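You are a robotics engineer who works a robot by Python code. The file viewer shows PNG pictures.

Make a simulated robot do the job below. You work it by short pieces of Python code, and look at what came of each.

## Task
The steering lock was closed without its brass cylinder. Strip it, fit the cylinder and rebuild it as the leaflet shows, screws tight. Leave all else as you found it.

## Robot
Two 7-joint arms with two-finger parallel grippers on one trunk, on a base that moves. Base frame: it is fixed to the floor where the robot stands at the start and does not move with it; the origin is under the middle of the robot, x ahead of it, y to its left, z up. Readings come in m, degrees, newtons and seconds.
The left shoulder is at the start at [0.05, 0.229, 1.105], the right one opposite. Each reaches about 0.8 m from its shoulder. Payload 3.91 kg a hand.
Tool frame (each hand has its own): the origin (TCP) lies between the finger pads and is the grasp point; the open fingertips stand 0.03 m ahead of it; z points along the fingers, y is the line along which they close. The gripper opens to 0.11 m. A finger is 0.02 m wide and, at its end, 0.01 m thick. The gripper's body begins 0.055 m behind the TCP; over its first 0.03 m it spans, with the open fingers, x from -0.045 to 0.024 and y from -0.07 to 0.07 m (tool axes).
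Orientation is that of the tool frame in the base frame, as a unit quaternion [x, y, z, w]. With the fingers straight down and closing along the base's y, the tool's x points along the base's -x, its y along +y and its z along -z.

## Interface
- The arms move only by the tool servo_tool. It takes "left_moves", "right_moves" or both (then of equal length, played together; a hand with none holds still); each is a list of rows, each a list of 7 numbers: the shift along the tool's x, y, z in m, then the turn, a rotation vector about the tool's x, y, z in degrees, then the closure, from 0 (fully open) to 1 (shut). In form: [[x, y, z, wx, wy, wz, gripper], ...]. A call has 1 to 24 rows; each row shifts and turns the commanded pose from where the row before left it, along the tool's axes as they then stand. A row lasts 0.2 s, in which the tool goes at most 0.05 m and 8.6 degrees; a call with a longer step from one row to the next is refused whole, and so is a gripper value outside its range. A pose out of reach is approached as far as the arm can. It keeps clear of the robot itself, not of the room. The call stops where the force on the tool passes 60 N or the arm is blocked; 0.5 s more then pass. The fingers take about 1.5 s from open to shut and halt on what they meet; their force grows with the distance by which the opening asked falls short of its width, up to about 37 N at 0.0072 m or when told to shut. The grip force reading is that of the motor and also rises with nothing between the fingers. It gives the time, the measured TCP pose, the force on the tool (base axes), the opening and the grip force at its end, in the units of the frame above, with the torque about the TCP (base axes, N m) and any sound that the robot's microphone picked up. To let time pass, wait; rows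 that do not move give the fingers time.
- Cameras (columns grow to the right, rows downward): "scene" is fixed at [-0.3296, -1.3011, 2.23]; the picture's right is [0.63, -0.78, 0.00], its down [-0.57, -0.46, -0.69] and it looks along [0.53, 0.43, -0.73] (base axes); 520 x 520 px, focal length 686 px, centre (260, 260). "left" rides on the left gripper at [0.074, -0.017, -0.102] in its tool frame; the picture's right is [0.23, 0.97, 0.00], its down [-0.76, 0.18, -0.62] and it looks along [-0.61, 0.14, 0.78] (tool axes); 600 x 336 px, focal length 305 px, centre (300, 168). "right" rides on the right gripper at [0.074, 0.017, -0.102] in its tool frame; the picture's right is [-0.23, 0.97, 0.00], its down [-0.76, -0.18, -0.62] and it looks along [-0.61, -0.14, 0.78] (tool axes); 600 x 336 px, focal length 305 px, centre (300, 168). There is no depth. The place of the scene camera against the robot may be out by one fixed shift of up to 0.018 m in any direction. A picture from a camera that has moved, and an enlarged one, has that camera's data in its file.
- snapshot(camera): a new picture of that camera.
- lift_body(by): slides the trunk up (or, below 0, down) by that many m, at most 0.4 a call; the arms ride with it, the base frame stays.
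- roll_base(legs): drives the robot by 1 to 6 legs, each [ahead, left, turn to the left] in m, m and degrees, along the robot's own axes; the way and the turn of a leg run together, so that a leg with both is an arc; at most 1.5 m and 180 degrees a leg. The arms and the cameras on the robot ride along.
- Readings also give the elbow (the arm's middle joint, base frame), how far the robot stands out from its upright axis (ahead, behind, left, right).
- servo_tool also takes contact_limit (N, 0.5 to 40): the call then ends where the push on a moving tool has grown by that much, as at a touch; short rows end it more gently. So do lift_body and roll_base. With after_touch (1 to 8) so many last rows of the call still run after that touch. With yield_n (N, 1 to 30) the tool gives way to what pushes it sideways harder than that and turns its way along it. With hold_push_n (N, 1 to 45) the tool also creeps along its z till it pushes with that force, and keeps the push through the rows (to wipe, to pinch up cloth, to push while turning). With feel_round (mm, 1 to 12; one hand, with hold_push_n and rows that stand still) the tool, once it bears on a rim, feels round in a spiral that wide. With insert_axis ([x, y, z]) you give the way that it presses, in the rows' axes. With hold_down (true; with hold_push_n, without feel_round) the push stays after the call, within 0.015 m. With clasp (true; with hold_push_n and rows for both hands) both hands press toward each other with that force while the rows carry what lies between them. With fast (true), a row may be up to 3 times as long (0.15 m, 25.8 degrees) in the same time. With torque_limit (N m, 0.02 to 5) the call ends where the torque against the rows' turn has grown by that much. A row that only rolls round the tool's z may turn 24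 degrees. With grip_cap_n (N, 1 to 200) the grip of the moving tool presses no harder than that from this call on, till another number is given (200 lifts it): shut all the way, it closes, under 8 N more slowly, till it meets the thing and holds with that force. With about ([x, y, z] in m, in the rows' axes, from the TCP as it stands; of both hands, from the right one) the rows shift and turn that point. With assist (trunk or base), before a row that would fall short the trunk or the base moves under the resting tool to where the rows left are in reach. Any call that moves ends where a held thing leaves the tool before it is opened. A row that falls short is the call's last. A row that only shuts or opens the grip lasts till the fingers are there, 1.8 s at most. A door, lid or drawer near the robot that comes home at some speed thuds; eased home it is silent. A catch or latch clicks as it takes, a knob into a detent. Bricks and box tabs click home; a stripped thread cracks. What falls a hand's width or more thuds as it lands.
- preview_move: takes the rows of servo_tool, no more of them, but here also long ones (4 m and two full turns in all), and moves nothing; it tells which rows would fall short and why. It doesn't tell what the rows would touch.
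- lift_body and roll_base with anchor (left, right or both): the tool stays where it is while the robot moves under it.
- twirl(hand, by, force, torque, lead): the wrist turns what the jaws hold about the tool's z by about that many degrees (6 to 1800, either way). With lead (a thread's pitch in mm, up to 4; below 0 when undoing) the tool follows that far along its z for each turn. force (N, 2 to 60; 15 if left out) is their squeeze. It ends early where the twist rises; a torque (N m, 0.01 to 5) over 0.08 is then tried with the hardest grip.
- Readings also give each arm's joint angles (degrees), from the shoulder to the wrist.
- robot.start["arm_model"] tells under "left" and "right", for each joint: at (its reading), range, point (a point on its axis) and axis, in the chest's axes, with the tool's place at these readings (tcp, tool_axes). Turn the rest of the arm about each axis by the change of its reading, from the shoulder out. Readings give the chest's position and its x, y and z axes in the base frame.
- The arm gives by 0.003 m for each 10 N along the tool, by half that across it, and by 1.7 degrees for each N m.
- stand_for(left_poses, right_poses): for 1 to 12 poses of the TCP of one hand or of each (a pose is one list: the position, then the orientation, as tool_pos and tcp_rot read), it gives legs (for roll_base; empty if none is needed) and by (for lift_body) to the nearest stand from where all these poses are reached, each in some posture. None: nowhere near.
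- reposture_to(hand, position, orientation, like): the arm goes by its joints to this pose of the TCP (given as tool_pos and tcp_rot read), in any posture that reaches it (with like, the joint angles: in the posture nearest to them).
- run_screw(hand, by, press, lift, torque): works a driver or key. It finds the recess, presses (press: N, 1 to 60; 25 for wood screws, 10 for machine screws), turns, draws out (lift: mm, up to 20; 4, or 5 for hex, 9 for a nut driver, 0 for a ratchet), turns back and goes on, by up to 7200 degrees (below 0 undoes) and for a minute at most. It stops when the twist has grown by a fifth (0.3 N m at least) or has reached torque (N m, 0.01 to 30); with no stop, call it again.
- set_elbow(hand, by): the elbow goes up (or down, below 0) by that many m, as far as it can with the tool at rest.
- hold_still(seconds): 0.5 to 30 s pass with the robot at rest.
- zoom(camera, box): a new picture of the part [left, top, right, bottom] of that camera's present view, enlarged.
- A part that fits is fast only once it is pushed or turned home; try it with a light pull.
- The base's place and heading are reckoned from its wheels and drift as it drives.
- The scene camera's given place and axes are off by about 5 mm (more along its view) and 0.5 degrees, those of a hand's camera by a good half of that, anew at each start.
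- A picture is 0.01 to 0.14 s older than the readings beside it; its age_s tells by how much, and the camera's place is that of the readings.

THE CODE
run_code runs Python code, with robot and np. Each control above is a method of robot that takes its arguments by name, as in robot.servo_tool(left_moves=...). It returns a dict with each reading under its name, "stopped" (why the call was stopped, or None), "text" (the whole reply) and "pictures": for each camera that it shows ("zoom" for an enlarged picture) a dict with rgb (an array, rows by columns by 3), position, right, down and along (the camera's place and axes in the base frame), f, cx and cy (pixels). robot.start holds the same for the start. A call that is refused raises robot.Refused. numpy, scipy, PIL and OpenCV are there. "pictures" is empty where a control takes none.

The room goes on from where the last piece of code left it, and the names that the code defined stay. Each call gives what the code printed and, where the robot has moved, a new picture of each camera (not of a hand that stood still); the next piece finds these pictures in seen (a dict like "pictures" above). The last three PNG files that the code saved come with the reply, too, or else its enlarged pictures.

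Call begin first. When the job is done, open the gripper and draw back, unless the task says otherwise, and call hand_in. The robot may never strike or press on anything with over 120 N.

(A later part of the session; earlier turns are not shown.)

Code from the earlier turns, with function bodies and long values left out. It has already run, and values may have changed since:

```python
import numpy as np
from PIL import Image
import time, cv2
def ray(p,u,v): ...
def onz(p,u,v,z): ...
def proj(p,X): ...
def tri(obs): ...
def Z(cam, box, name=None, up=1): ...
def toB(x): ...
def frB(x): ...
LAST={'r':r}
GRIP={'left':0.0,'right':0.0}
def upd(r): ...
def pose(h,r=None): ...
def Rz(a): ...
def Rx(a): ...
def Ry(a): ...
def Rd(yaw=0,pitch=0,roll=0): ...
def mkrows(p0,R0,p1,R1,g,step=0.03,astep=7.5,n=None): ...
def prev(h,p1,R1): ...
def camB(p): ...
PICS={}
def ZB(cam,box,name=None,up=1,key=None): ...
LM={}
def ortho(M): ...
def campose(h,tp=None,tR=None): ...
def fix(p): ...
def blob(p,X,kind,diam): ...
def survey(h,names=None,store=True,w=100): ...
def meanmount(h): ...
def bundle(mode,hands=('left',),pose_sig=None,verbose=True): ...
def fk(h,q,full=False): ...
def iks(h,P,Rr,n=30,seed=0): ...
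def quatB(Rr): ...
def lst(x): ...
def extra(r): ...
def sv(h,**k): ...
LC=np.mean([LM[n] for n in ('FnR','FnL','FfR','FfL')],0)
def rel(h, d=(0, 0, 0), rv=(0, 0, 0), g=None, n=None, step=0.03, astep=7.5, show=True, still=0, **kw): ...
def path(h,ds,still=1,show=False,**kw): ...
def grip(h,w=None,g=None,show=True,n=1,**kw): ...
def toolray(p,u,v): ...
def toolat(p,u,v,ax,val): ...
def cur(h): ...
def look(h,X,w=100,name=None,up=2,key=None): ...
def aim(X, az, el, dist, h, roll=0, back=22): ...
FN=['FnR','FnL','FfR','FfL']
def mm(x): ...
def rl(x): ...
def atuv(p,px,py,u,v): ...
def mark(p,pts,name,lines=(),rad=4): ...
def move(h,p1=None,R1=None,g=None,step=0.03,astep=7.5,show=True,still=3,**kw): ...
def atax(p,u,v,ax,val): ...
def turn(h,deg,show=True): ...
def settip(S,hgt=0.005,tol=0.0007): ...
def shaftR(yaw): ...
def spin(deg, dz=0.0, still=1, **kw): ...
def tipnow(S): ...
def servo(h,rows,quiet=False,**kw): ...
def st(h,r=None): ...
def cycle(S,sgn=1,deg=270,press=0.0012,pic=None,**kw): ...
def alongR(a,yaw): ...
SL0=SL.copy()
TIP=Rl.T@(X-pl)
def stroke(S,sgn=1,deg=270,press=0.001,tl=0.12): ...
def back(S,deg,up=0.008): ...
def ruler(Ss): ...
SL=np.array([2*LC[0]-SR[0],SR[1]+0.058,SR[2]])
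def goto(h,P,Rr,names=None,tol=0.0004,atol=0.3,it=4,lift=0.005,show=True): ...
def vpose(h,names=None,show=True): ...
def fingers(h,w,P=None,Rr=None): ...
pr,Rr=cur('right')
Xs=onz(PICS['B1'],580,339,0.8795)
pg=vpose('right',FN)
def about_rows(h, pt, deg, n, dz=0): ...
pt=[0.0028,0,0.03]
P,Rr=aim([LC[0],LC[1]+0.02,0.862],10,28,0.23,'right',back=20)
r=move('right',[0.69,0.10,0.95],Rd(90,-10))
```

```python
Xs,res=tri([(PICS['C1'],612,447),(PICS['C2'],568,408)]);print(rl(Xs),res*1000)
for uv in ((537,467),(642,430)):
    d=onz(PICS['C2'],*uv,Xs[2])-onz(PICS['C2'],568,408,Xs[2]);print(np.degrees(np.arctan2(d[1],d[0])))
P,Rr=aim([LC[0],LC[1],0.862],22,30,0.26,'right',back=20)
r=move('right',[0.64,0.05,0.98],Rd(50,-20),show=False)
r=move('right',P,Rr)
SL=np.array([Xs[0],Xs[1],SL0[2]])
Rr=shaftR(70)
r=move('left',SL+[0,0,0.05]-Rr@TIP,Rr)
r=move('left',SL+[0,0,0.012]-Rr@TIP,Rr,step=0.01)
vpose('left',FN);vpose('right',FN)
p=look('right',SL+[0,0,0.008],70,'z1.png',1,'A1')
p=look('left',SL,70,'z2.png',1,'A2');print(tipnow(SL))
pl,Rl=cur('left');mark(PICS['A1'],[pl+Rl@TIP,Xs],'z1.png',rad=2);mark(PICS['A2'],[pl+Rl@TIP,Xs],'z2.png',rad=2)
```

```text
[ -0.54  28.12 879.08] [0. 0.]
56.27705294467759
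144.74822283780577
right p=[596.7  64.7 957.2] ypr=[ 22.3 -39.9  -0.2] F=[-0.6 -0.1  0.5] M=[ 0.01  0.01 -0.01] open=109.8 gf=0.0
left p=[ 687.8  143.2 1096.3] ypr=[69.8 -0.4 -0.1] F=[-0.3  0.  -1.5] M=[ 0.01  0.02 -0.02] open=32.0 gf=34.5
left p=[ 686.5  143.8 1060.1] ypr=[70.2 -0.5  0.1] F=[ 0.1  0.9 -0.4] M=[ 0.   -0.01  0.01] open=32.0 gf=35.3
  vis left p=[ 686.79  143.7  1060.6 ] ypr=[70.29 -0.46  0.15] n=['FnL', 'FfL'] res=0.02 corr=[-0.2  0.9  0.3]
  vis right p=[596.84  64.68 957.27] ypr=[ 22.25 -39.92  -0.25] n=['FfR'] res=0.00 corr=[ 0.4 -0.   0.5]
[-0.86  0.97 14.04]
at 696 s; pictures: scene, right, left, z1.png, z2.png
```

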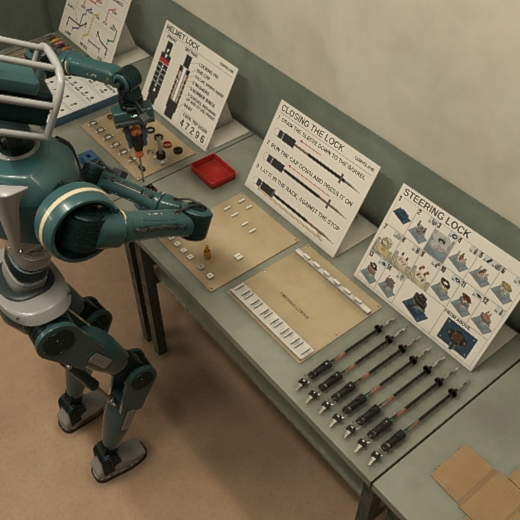

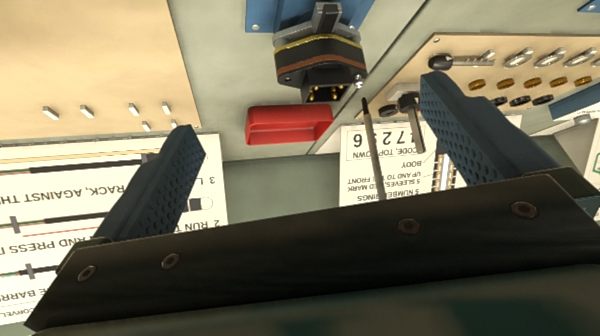

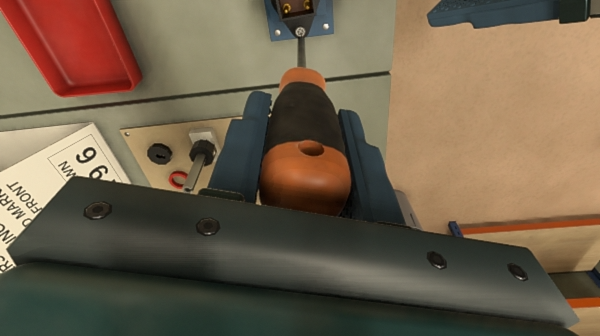

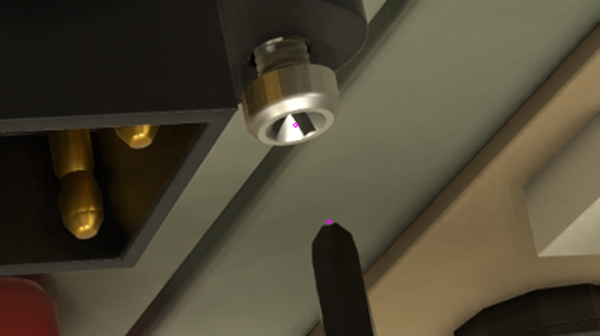

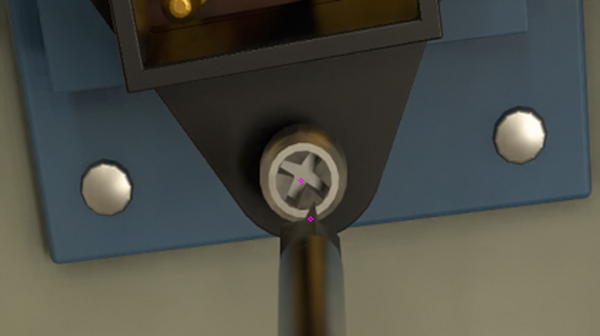

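```python
spin(-15,still=2)
settip(SL,0.008,0.0005)
r=rel('left',(0,0,-0.012),step=0.001,contact_limit=4,quiet=True);print(tipnow(SL))
r=rel('left',(0,0,-0.001),still=4);print(tipnow(SL))
for i in range(12):
    r=spin(4,still=4)
    M=toB(r['left_moment']);print(st('left'),tipnow(SL))
    if abs(M[2])>0.25 or r['stopped']: break
p=look('right',SL+[0,0,0.004],70,'z1.png',1)
p=look('left',pose('left')[0],240,'z3.png',1)
```

```text
tip [ 0.04 -0.9   8.76]
  tip [0.49 0.05 7.36]
left p=[ 688.   142.4 1045.4] ypr=[55.2 -0.3  0.1] F=[0.9 0.3 0.8] M=[ 0.   -0.01 -0.02] open=32.0 gf=35.1 STOP
[ 0.23 -0.67 -1.16]
left p=[ 688.   142.4 1045.4] ypr=[55.2 -0.3  0.1] F=[-0.2  0.9  2.1] M=[ 0.   -0.02 -0.01] open=32.0 gf=34.9
[ 0.23 -0.67 -1.16]
left p=[ 688.   142.4 1045.4] ypr=[59.3 -0.5  0.2] F=[-0.6  0.4  2.7] M=[0.02 0.01 0.02] open=32.0 gf=34.6 [ 0.33 -0.23 -1.16]
left p=[ 687.8  142.4 1045.4] ypr=[63.1 -0.5  0.2] F=[0.3 1.1 3.4] M=[ 0.03 -0.   -0.01] open=32.0 gf=34.7 [ 0.13 -0.3  -1.16]
left p=[ 687.8  142.3 1045.4] ypr=[67.1 -0.6  0.1] F=[-0.3  0.3  3. ] M=[0.   0.04 0.  ] open=32.0 gf=34.4 [ 0.42 -0.21 -1.16]
left p=[ 687.7  142.3 1045.4] ypr=[71.2 -0.5 -0. ] F=[0.6 0.4 1.5] M=[ 0.01 -0.02  0.02] open=32.0 gf=34.2 [ 0.55 -0.5  -1.16]
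left p=[ 687.6  142.2 1045.4] ypr=[75.4 -0.5 -0. ] F=[0.4 0.2 2.9] M=[0.   0.03 0.01] open=32.0 gf=34.5 [ 0.47 -0.53 -1.16]
left p=[ 687.7  142.3 1045.4] ypr=[79.3 -0.4  0.2] F=[ 0.5 -0.6  2.6] M=[0.01 0.01 0.01] open=32.0 gf=34.3 [-0.15 -0.77 -1.16]
left p=[ 687.5  142.2 1045.4] ypr=[83.2 -0.4 -0. ] F=[0.4 1.1 1.7] M=[0.02 0.01 0.  ] open=32.0 gf=33.9 [ 0.16 -0.81 -1.17]
left p=[ 686.9  142.4 1046.9] ypr=[87.2 -0.5  0.1] F=[-0.8  0.   3.2] M=[0.1  0.03 0.02] open=32.0 gf=34.5 [-0.63 -0.41  0.34]
left p=[ 686.8  142.6 1046.9] ypr=[91.4 -0.6  0.1] F=[0.4 0.7 2.6] M=[ 0.04 -0.02  0.04] open=32.0 gf=34.5 [-1.03 -0.04  0.34]
left p=[ 686.9  142.1 1046.6] ypr=[95.2 -0.5  0.2] F=[ 0.5 -0.4  1.8] M=[ 0.03 -0.03  0.  ] open=32.0 gf=34.5 [-1.11 -0.82  0.04]
left p=[ 686.8  142.  1046.6] ypr=[99.4 -0.4  0.1] F=[0.3 0.2 3. ] M=[ 0.06 -0.01 -0.01] open=32.0 gf=34.2 [-0.89 -1.16  0.04]
left p=[ 686.7  142.  1046.6] ypr=[103.3  -0.6   0.1] F=[0.8 0.6 2.3] M=[ 0.03  0.03 -0.01] open=32.0 gf=34.3 [-1.07 -0.72  0.04]
at 716 s; pictures: scene, left, z1.png, z3.png
```

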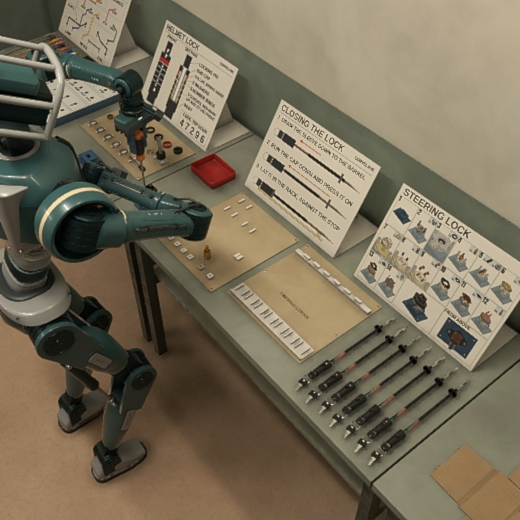

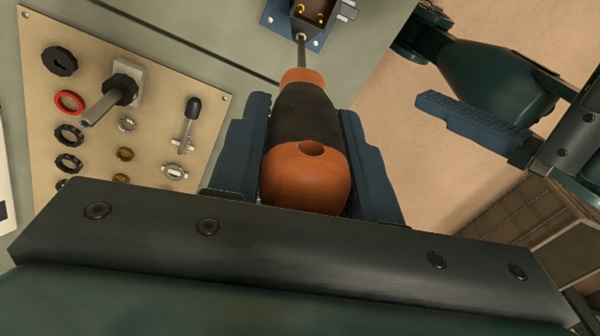

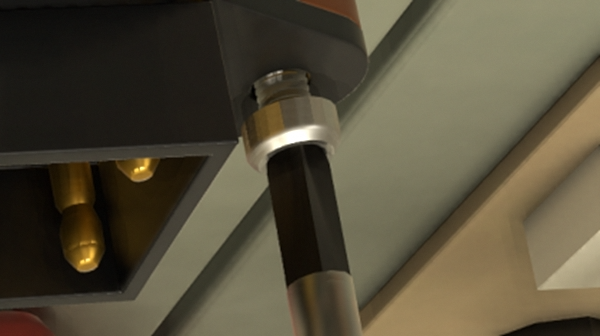

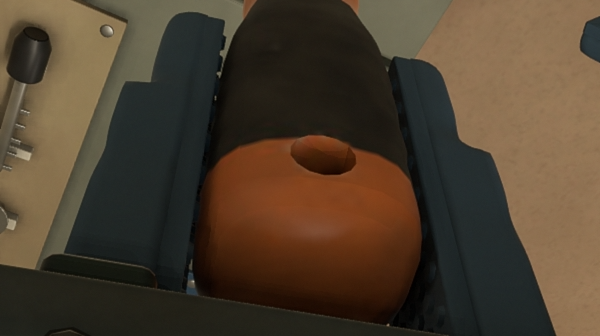

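```python
for i in range(4):
    r=spin(30,still=3,torque_limit=0.1)
    M=toB(r['left_moment']);print(st('left'),tipnow(SL))
    p=look('right',SL+[0,0,0.004],50,None,1,'Q%d'%i)
    if abs(M[2])>0.2 or r['stopped']: break
r=rel('left',(0,0,0.012),step=0.002,still=2)
p=look('right',SL+[0,0,0.004],50,None,1,'Q4')
def sheet(keys,name,cols=3,crop=None):
    ims=[PICS[k]['rgb'] for k in keys]
    if crop: ims=[i[crop[1]:crop[3],crop[0]:crop[2]] for i in ims]
    while len(ims)%cols: ims.append(ims[0]*0)
    Image.fromarray(np.vstack([np.hstack(ims[i:i+cols]) for i in range(0,len(ims),cols)])).save(name)
sheet(['Q%d'%k for k in range(i+1)]+['Q4'],'z1.png',5,(170,20,430,336))
```

```text
left p=[ 686.5  141.8 1046.6] ypr=[132.8  -0.5   0. ] F=[-0.6  0.3  2.7] M=[0.   0.   0.01] open=32.0 gf=34.0 [-1.29 -1.21  0.04]
left p=[ 686.9  142.4 1046.6] ypr=[163.3  -0.5   0. ] F=[-0.7  0.4  3. ] M=[-0.01 -0.02  0.01] open=32.0 gf=34.4 [-0.86 -0.9   0.04]
left p=[ 686.8  142.8 1047.1] ypr=[-166.6   -0.2   -0. ] F=[-0.8  0.5  1.9] M=[0.05 0.08 0.01] open=32.0 gf=34.3 [-0.2  -0.58  0.53]
left p=[ 687.1  142.7 1047.1] ypr=[-136.6   -0.3   -0.2] F=[-0.4  0.5  2.4] M=[0.   0.04 0.01] open=32.0 gf=34.4 [-0.56 -0.21  0.54]
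left p=[ 687.4  142.2 1056.2] ypr=[-136.8   -0.2   -0.1] F=[-0.4 -1.  -0.7] M=[ 0.   -0.02 -0.02] open=32.0 gf=34.9
at 724 s; pictures: scene, left, z1.png
```

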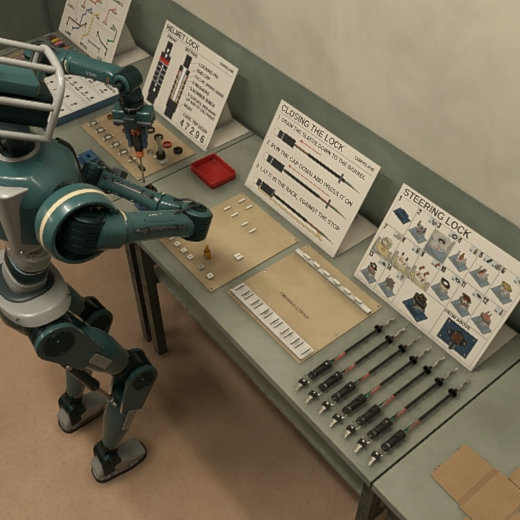

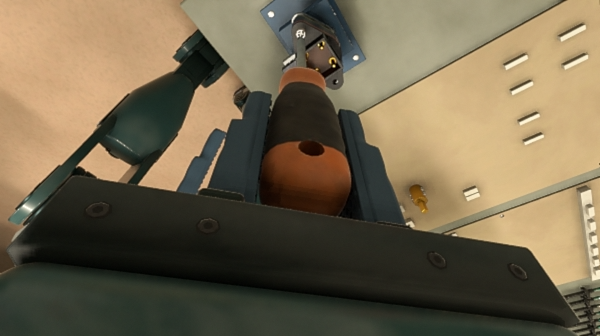

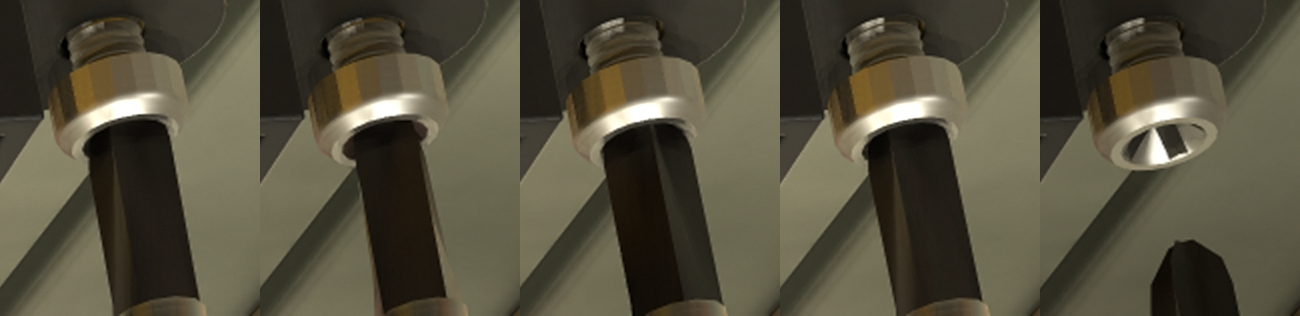

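```python
def rect(p,c,half,z=None,px=12,name=None):
    # top-down metric view of plane z: picture up = +u, left = +v
    z=c[2] if z is None else z;n=int(2*half*1000*px);g=(np.arange(n)+.5)/px*1e-3
    Uu,Vv=np.meshgrid(c[0]+half-g,c[1]+half-g,indexing='ij')
    uv=proj(p,np.stack([Uu,Vv,np.full_like(Uu,z)],-1)).astype(np.float32)-0.5
    im=cv2.remap(np.ascontiguousarray(p['rgb']),uv[...,0],uv[...,1],cv2.INTER_CUBIC)
    if name: Image.fromarray(im).save(name)
    return im
spin(-153,still=2)
vpose('left',FN)
p=look('left',SL,70,None,1,'A3')
Image.fromarray(np.hstack([rect(PICS['A2'],Xs,0.008,px=25),rect(PICS['A3'],Xs,0.008,px=25)])).save('z1.png')
```

```text
vis left p=[ 688.05  142.48 1057.5 ] ypr=[70.16 -0.39  0.26] n=['FnL', 'FfL'] res=0.02 corr=[0.3 1.1 0.7]
at 728 s; pictures: scene, left, z1.png
```

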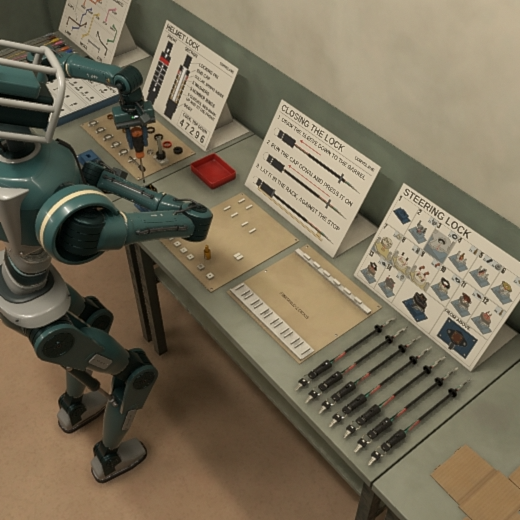

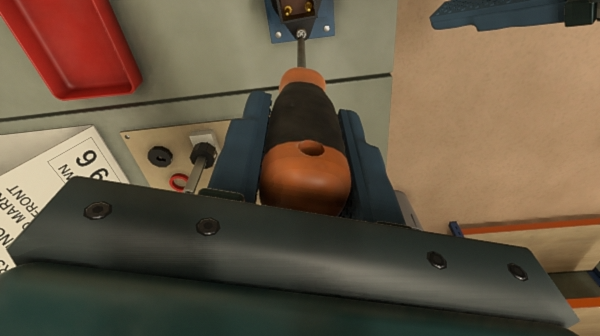

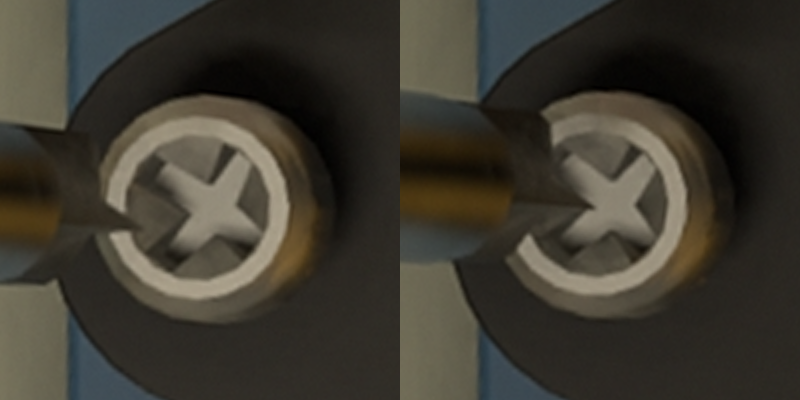

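```python
spin(-19,still=2)
settip(SL,0.008,0.0005)
r=rel('left',(0,0,-0.012),step=0.001,contact_limit=4,quiet=True);print(tipnow(SL))
r=rel('left',(0,0,-0.004),step=0.001,still=4);print(tipnow(SL))
for i in range(10):
    r=spin(4,still=3)
    M=toB(r['left_moment']);print(st('left'),tipnow(SL))
    if abs(M[2])>0.35 or r['stopped']: break
p=look('right',SL+[0,0,0.004],70,'z1.png',1)
p=look('left',pose('left')[0],240,'z3.png',1)
```

```text
tip [0.16 0.79 9.14]
  tip [0.11 0.84 7.62]
  tip [-0.01 -0.26  8.43]
left p=[ 687.7  142.5 1048.5] ypr=[51.7 -0.2  0.3] F=[ 0.3  0.3 -1.7] M=[0.   0.03 0.02] open=31.9 gf=34.6 STOP
[-0.47 -0.48  1.94]
left p=[ 688.3  142.5 1046.4] ypr=[51.6 -0.5  0.3] F=[0.3 1.7 6.9] M=[0.1  0.1  0.01] open=31.9 gf=34.1
[ 0.54  0.21 -0.16]
left p=[ 687.8  142.8 1046.4] ypr=[55.1 -0.5  0. ] F=[-0.4  0.6  6.7] M=[ 0.17  0.22 -0.01] open=31.9 gf=34.3 [ 0.62  0.08 -0.16]
left p=[ 688.3  142.2 1046.4] ypr=[59.1 -0.5  0.4] F=[-1.   0.6  7.3] M=[ 0.11  0.17 -0.01] open=31.9 gf=34.6 [ 0.28  0.1  -0.16]
left p=[ 688.1  142.9 1046.4] ypr=[63.  -0.3  0.1] F=[-0.  -0.4  6.2] M=[0.06 0.11 0.01] open=31.9 gf=33.6 [ 0.38 -0.31 -0.16]
left p=[ 688.1  142.9 1046.4] ypr=[67.1 -0.5  0.1] F=[-0.8 -0.1  5.7] M=[0.07 0.06 0.01] open=31.9 gf=34.4 [ 0.44  0.15 -0.16]
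left p=[ 688.   142.8 1046.4] ypr=[71.2 -0.5  0.1] F=[-1.1  0.1  7.2] M=[ 0.06  0.1  -0.03] open=31.9 gf=34.0 [ 0.35  0.1  -0.16]
left p=[ 686.2  142.5 1045.5] ypr=[75.5 -0.6  0.1] F=[-0.4  0.7  6. ] M=[0.2  0.18 0.03] open=31.9 gf=34.0 [-1.15 -0.07 -1.06]
left p=[ 686.6  142.7 1045.5] ypr=[79.3 -0.5  0.1] F=[-1.1  1.1  6.8] M=[0.15 0.2  0.02] open=31.9 gf=34.0 [-1.04 -0.05 -1.06]
left p=[ 686.6  142.3 1045.5] ypr=[83.2 -0.6  0.1] F=[-0.9  0.8  5.7] M=[0.08 0.08 0.04] open=31.9 gf=34.1 [-0.96  0.02 -1.06]
left p=[ 686.6  142.7 1045.5] ypr=[87.2 -0.4  0.1] F=[-0.9  1.3  6.7] M=[ 0.14  0.13 -0.01] open=31.9 gf=34.4 [-1.23 -0.34 -1.06]
left p=[ 686.3  142.8 1045.5] ypr=[91.3 -0.3  0. ] F=[-0.4  0.2  7.3] M=[0.13 0.18 0.  ] open=31.9 gf=34.2 [-1.16 -0.52 -1.07]
at 746 s; pictures: scene, left, z1.png, z3.png
```

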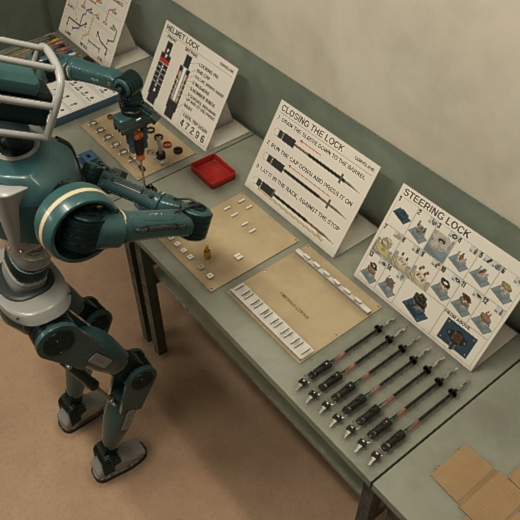

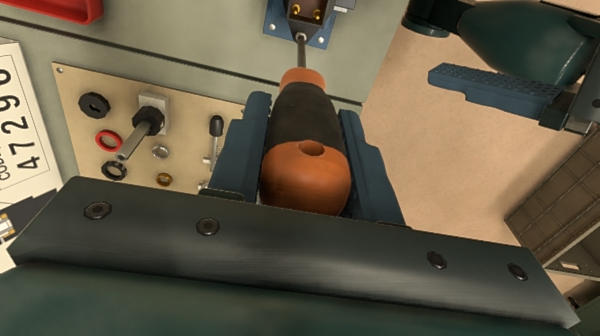

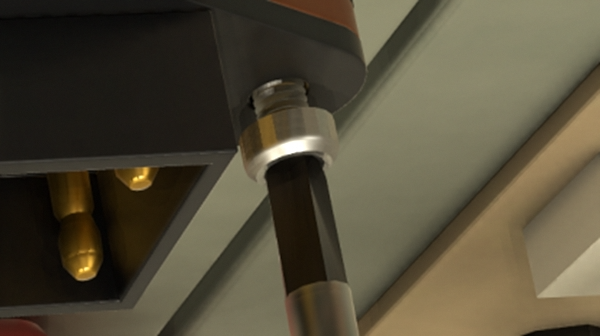

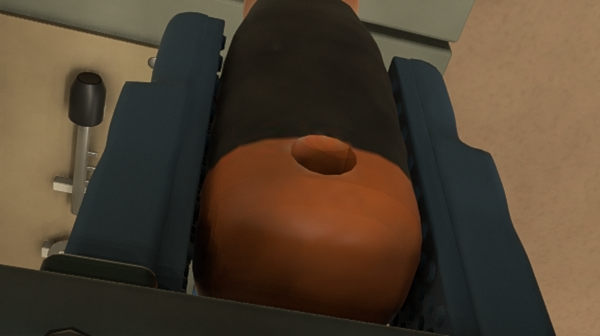

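```python
r=rel('left',(0,0,0.018),step=0.002,still=2)
vpose('left',FN)
p=look('left',SL,70,None,1,'A4')
Image.fromarray(np.hstack([rect(PICS['A3'],Xs,0.008,px=25),rect(PICS['A4'],Xs,0.008,px=25)])).save('z1.png')
p=look('right',SL+[0,0,0.004],70,'z2.png',1)
```

```text
left p=[ 687.5  143.  1062.6] ypr=[91.3 -0.3 -0.1] F=[ 0.8 -0.8 -1.8] M=[ 0.03 -0.    0.01] open=31.9 gf=34.6
  vis left p=[ 688.31  142.45 1062.55] ypr=[91.36 -0.24 -0.18] n=['FnL', 'FfL'] res=0.00 corr=[0.4 0.3 0. ]
at 748 s; pictures: scene, left, z1.png, z2.png
```

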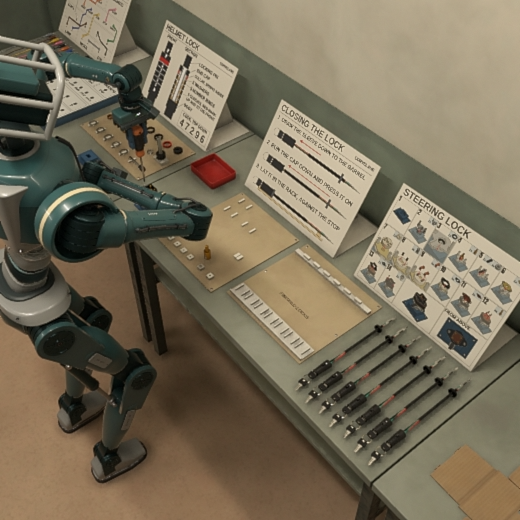

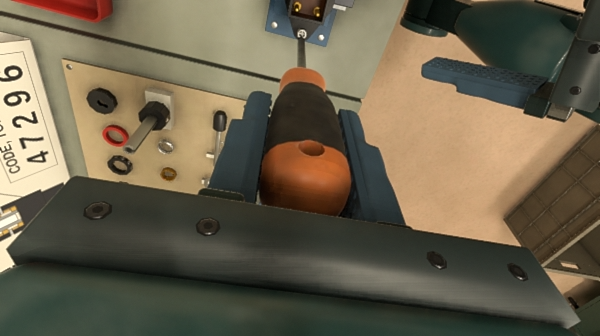

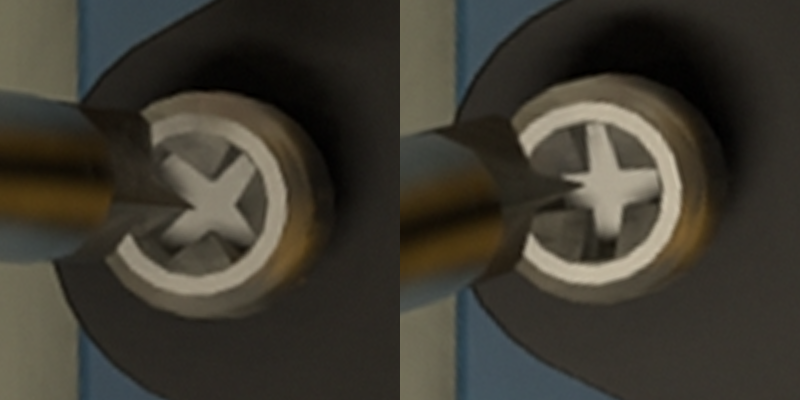

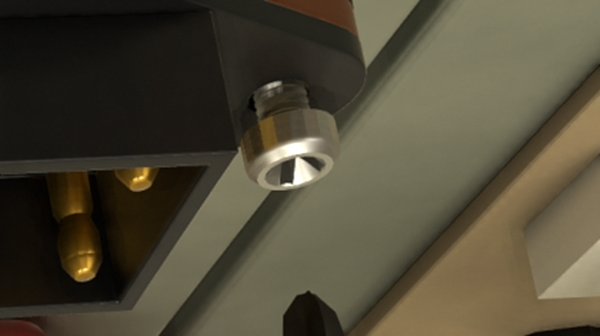

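```python
A5=look('right',SL+[0,0,0.004],70,None,1,'A5')
vpose('right',FN,show=False);A5['tp'],A5['tR']=cur('right');A5=fix(A5)
Xs=onz(PICS['A4'],*proj(PICS['A4'],Xs+[0.00035,0,0]),Xs[2]);print(rl(Xs))
r=rel('left',(0,0,0.05),step=0.02,show=False)
r=move('left',[0.66,0.33,1.12],Rd(45,0),show=False)
r=move('right',[0.64,0.05,0.98],Rd(60,-15),show=False)
GRIP['right']=1-0.016/0.11
PS=np.array([Xs[0],Xs[1]+0.003,0.9035])
r=move('right',PS+[0,0,0.05],Rd(90),show=False)
r=move('right',PS+[0,0,0.018],Rd(90),step=0.01)
goto('right',PS+[0,0,0.018],Rd(90),FN,tol=0.0006)
pr,Rr=cur('right')
p=look('right',SL+[0,0,0.004],120,'z2.png',1,'B1')
mark(p,[Xs],'z2.png',fingers('right',0.016,np.r_[pr[:2],0.9154],Rr))
```

```text
[ -0.19  28.12 879.08]
right p=[685.1 147.3 921.3] ypr=[90.   0.1 -0.1] F=[-0.9 -1.5  0.2] M=[-0.02  0.01 -0.02] open=47.1 gf=0.1
  goto err [-0.18  0.46 -0.13] rot [ 0.   -0.05 -0.  ] lm=['FnL'] it=1
at 760 s; pictures: scene, right, left, z2.png
```

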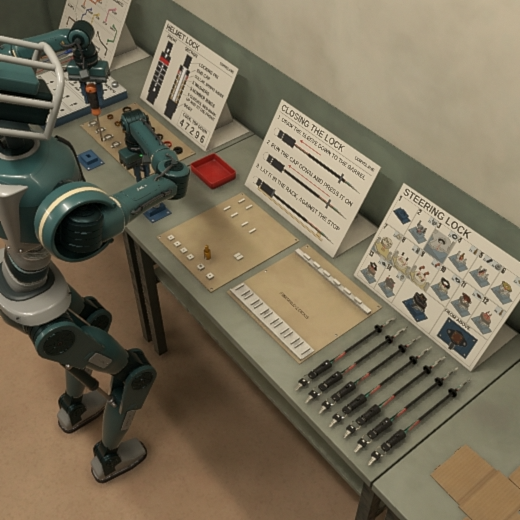

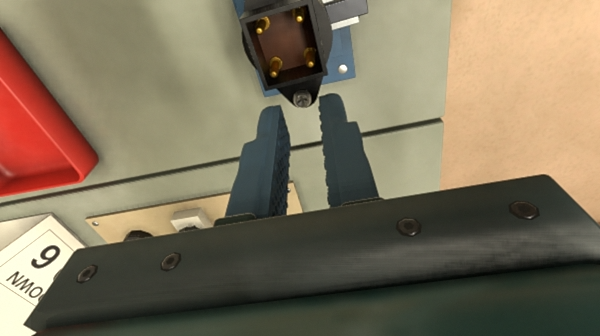

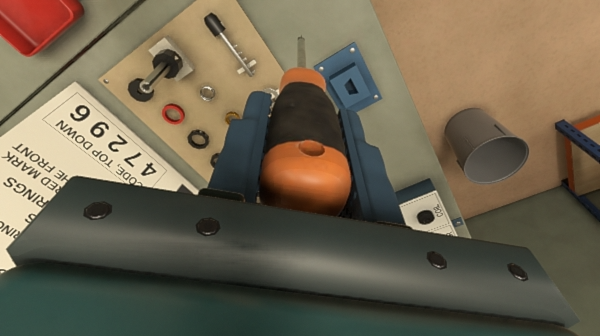

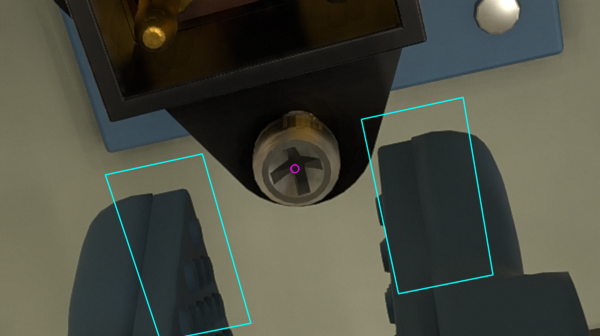

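```python
r=rel('right',(0.0002,-0.0002,-0.0178),step=0.003,contact_limit=3,still=2)
grip('right',0,grip_cap_n=10,n=2)
def mf(h):
    r=LAST['r'];return toB(r.get(h+'_mean force',r[h+'_force'])).round(1)
for i in range(4):
    r=rel('right',(0,0,0.001),still=4,show=False);print(st('right'),mf('right'))
    if mf('right')[2]<-4: break
pg=vpose('right',FN)
p=look('right',SL+[0,0,0.004],140,'z2.png',1,'B2')
```

```text
right p=[687.3 148.1 902.4] ypr=[90.  0.  0.] F=[ 0.4 -0.3 -0.1] M=[ 0.   -0.02  0.  ] open=16.8 gf=0.2
right p=[687.3 148.2 902.3] ypr=[90.1  0.   0. ] F=[0.4 0.8 0.6] M=[ 0.   -0.02 -0.02] open=8.3 gf=9.1
right p=[687.6 147.5 904.6] ypr=[90.  0.  0.] F=[-0.6 -0.2 -0.4] M=[ 0.04  0.02 -0.03] open=8.3 gf=9.1 [-0.4 -0.2  0. ]
right p=[687.5 147.7 906.3] ypr=[90.  0.  0.] F=[0.5 0.6 0.1] M=[-0.04  0.02  0.01] open=8.3 gf=9.5 [-0.1  0.1 -0. ]
right p=[687.9 147.1 906.3] ypr=[90.  0.  0.] F=[0. 0. 0.] M=[-0.01 -0.02 -0.05] open=8.3 gf=9.2 [-0.2  0.1 -0.1]
right p=[688.1 148.1 907.6] ypr=[90.  0.  0.] F=[-0.1  0.1  0.5] M=[0.02 0.02 0.03] open=8.3 gf=9.1 [-0.1  0.1 -0.1]
  vis right p=[687.87 147.56 907.22] ypr=[90.04  0.04  0.  ] n=['FnL'] res=0.00 corr=[-0.3 -0.4 -0.1]
at 768 s; pictures: scene, right, z2.png
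```

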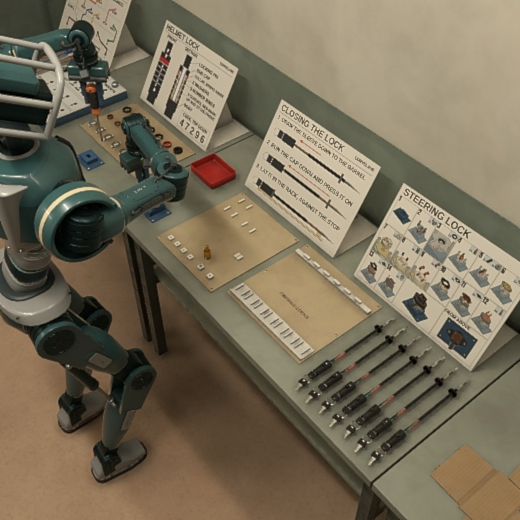

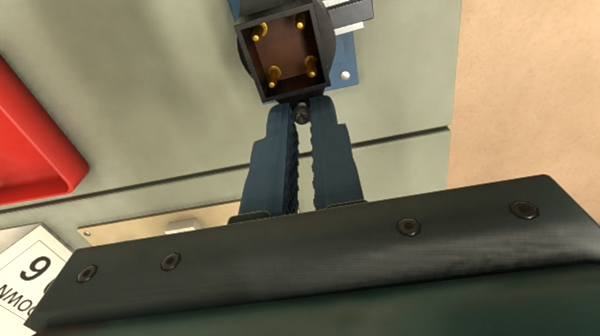

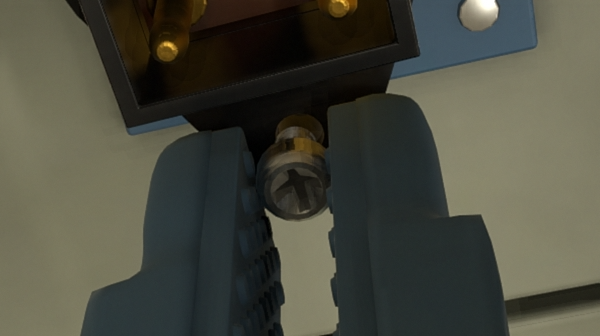

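```python
r=rel('right',(0,0,0.05),step=0.015,show=False)
r=move('right',[0.66,-0.05,0.95],Rd(45),show=False)
r=move('right',LM['s1']+[0,0,0.10],Rd(0),show=False)
PT=LM['s1']+[0.0033,0,0.044]
r=move('right',PT,Rd(0),step=0.015)
goto('right',PT,Rd(0),['s1','h1','h2'])
pr,Rr=cur('right')
p=look('right',pr+Rr@[0,0,0.032],100,'z1.png',2,'B1')
mark(p,[LM['s1'],pr+Rr@[0.0033,0,0.0236],pr+Rr@[0.0033,0,0.035]],'z1.png')
```

```text
right p=[ 662.5 -236.   858.3] ypr=[ 0.2  0.2 -0.1] F=[ 1.4 -0.1  0.4] M=[-0.    0.01 -0.01] open=8.3 gf=9.1
  goto err [-0.2  -0.27  0.49] rot [ 0.01  0.1  -0.05] lm=['h1', 'h2'] it=2
at 777 s; pictures: scene, right, z1.png
```

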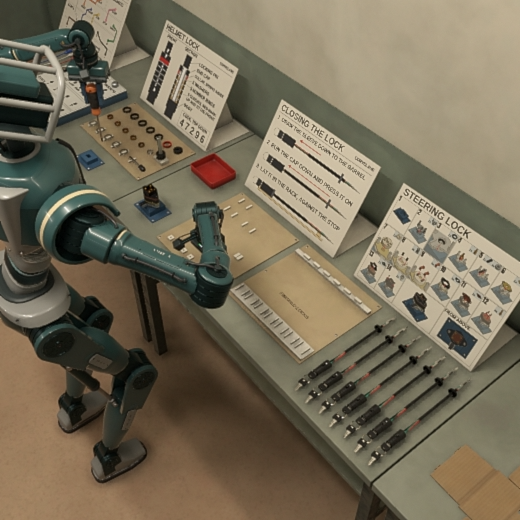

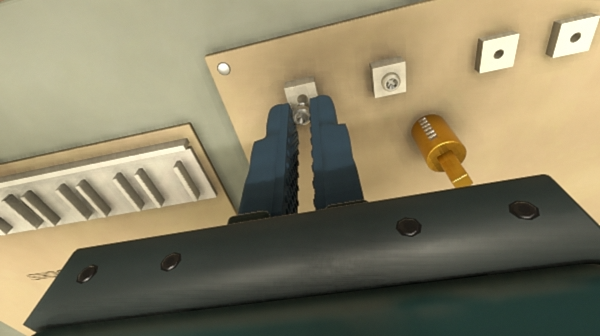

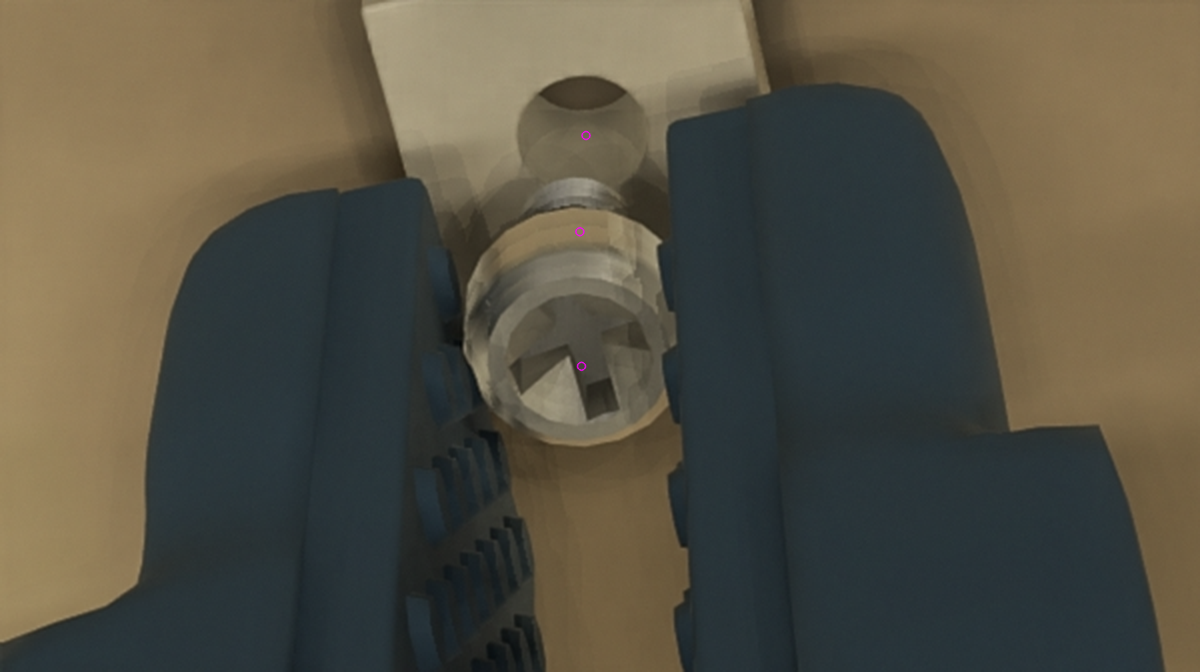

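```python
PT=LM['s1']+[0.0036,0.0,0.039]
goto('right',PT,Rd(0),['s1','h1','h2'],tol=0.0003,it=5)
r=rel('right',(0,0,-0.0082),step=0.001,contact_limit=2.5,still=2)
pr,Rr=vpose('right',['s1','h1','h2'],show=False);print(mm(pr-LM['s1']))
if pr[2]-LM['s1'][2]<0.032:
    grip('right',0.016,n=2)
    r=rel('right',(0,0,0.02),step=0.005,still=2,show=False)
    r=rel('right',(0,0,0.06),show=False,g=0.0)
    r=move('right',[0.70,-0.19,0.94],Rd(0))
    vpose('right',['h1','h2','h3','h4'])
    p=look('right',[0.70,-0.19,0.81],260,'z1.png',2,'M1')
    r=move('right',[0.74,-0.10,0.93],Rd(0,-15))
    vpose('right',['h1','h2','h3','h4'])
    p=look('right',[0.83,-0.10,0.81],330,'z2.png',2,'M2')
```

```text
goto err [ 0.25 -0.05 -0.14] rot [ 0.    0.12 -0.03] lm=['h1', 'h2'] it=4
right p=[ 662.9 -233.8  844.2] ypr=[ 0.   0.1 -0. ] F=[ 0.2 -0.2 -0.8] M=[-0.01 -0.01  0.05] open=8.3 gf=8.6
[ 4.7   0.47 30.11]
right p=[ 662.9 -233.7  844.2] ypr=[ 0.   0.1 -0. ] F=[ 0.6  0.5 -0.1] M=[ 0.   -0.02  0.02] open=16.1 gf=0.1
right p=[ 701.7 -188.6  940.5] ypr=[-0.1 -0.2  0.1] F=[-0.1 -0.8  0.7] M=[-0.01 -0.    0.01] open=109.9 gf=0.1
  vis right p=[ 701.69 -188.65  940.5 ] ypr=[-0.1  -0.22  0.14] n=[] res=0.00 corr=[0. 0. 0.]
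right p=[ 739.3 -100.3  929.3] ypr=[  0.1 -14.9  -0.2] F=[-0.  -0.3  0.2] M=[ 0.   -0.01 -0.04] open=109.9 gf=0.0
  vis right p=[ 739.34 -100.3   929.3 ] ypr=[  0.06 -14.93  -0.25] n=[] res=0.00 corr=[0. 0. 0.]
at 791 s; pictures: scene, right, z1.png, z2.png
```

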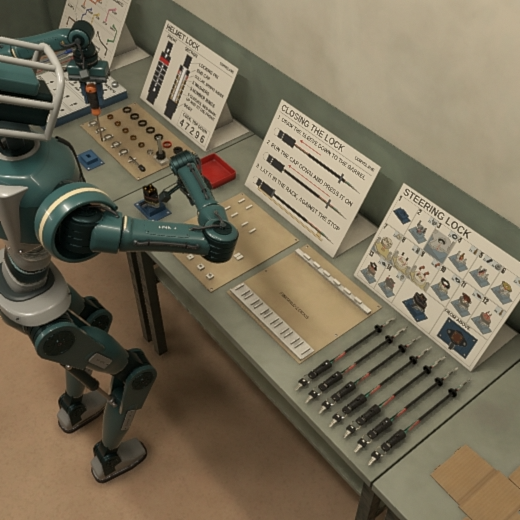

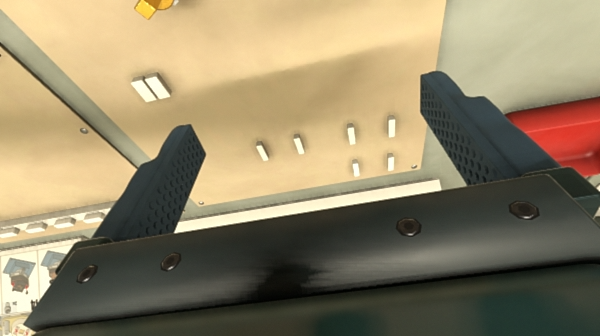

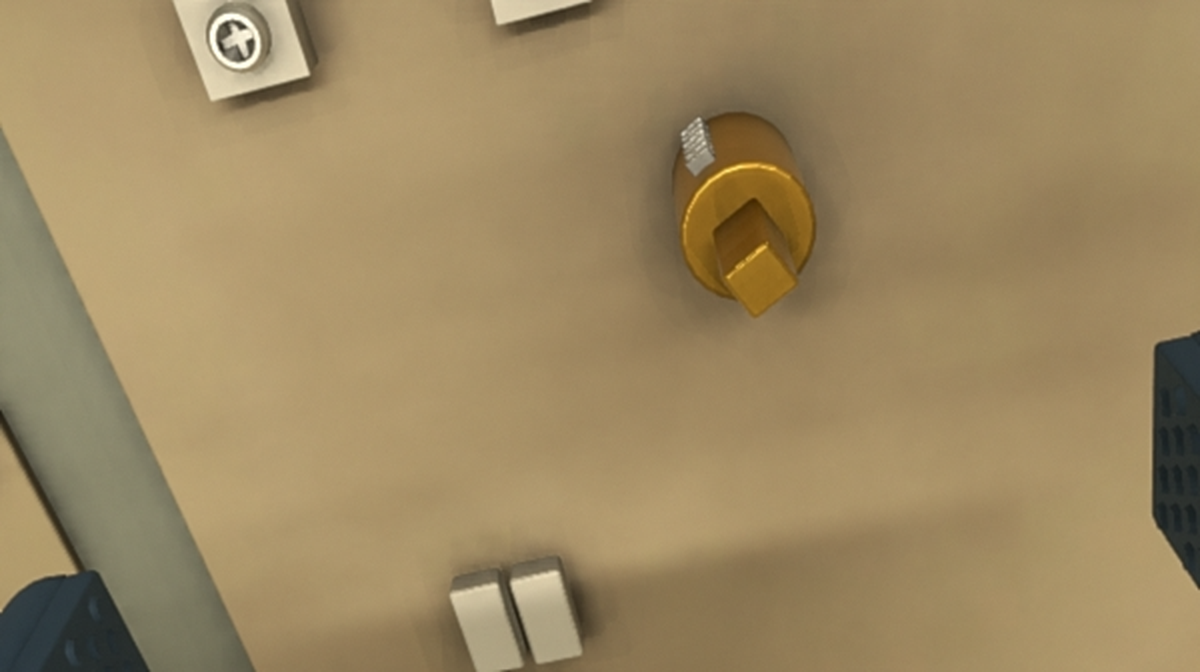

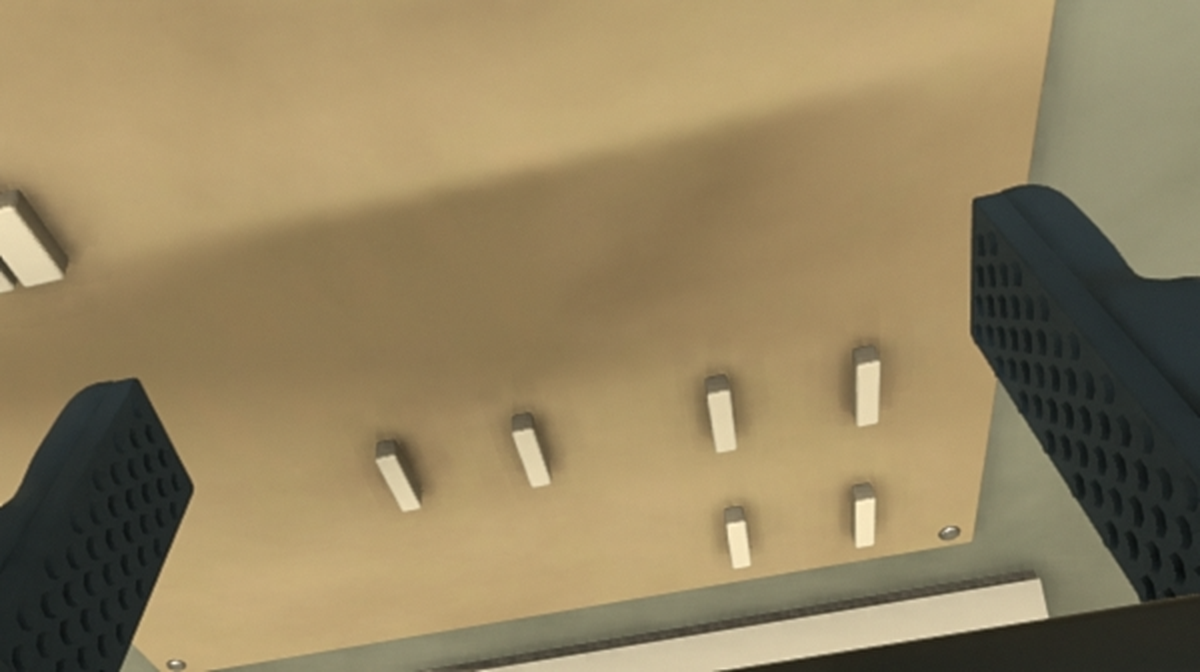

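```python
M1,M2=PICS['M1'],PICS['M2']
def hgt(p,top,bot,zb):
    Xb=onz(p,*bot,zb);return atuv(p,*top,Xb[0],Xb[1])
print('rail h',mm(hgt(M2,(868,363),(866,346),0.8035)),mm(hgt(M2,(524,431),(522,414),0.8035)),'slit',mm(hgt(M1,(536,575),(534,559),0.8035)))
for nm,uv in dict(r4a=(388,457),r4b=(411,511),r3a=(524,431),r3b=(541,486),r2a=(719,392),r2b=(726,451),r1a=(868,363),r1b=(867,425),r6=(738,544),r5=(865,524)).items(): print(nm,mm(onz(M2,*uv,0.8085)))
for uv in ((451,592),(561,570),(582,656),(475,675)): print('slit',mm(onz(M1,*uv,0.8085)))
print('cyl top',tri([(M1,761,280),(PICS['K2'],348,315)]),'shoulder',tri([(M1,748,231),(PICS['K2'],352,243)]))
print('screw',mm(onz(M1,238,38,0.8175)))
r=move('right',[0.69,0.0,0.96],Rd(0),show=False)
r=move('right',[LC[0],LC[1],0.945],Rd(0));print(r['right_joint angles'])
vpose('right',FN)
p=look('right',[LC[0],LC[1],0.865],260,'z1.png',2,'N1')
```

```text
rail h [857.78 -34.68 809.33] [ 857.97 -125.11  809.75] slit [ 760.38 -216.5   809.52]
r4a [ 859.22 -163.6   808.5 ]
r4b [ 883.59 -164.81  808.5 ]
r3a [ 859.3  -125.36  808.5 ]
r3b [ 883.17 -125.91  808.5 ]
r2a [858.77 -72.8  808.5 ]
r2b [882.84 -72.96 808.5 ]
r1a [858.67 -34.48 808.5 ]
r1b [882.88 -34.32 808.5 ]
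r6 [927.98 -72.96 808.5 ]
r5 [928.99 -34.13 808.5 ]
slit [ 760.83 -233.73  808.5 ]
slit [ 760.98 -211.73  808.5 ]
slit [ 781.15 -212.46  808.5 ]
slit [ 780.66 -234.68  808.5 ]
cyl top (array([ 0.699 , -0.167 ,  0.8515]), array([0., 0.])) shoulder (array([ 0.6988, -0.167 ,  0.8314]), array([0.0001, 0.0001]))
screw [ 659.2  -234.33  817.5 ]
right p=[688.  118.1 943.4] ypr=[ 0.2 -0.  -0.5] F=[-0.2  0.6  0.3] M=[0.01 0.04 0.01] open=109.9 gf=0.1
[73.6, -7.7, -82.5, 75.9, 71.7, -95.5, 81.9]
  vis right p=[687.17 118.61 943.56] ypr=[ 0.22 -0.05 -0.41] n=['FnR'] res=0.00 corr=[-0.1  0.3 -0.1]
at 794 s; pictures: scene, right, z1.png
```

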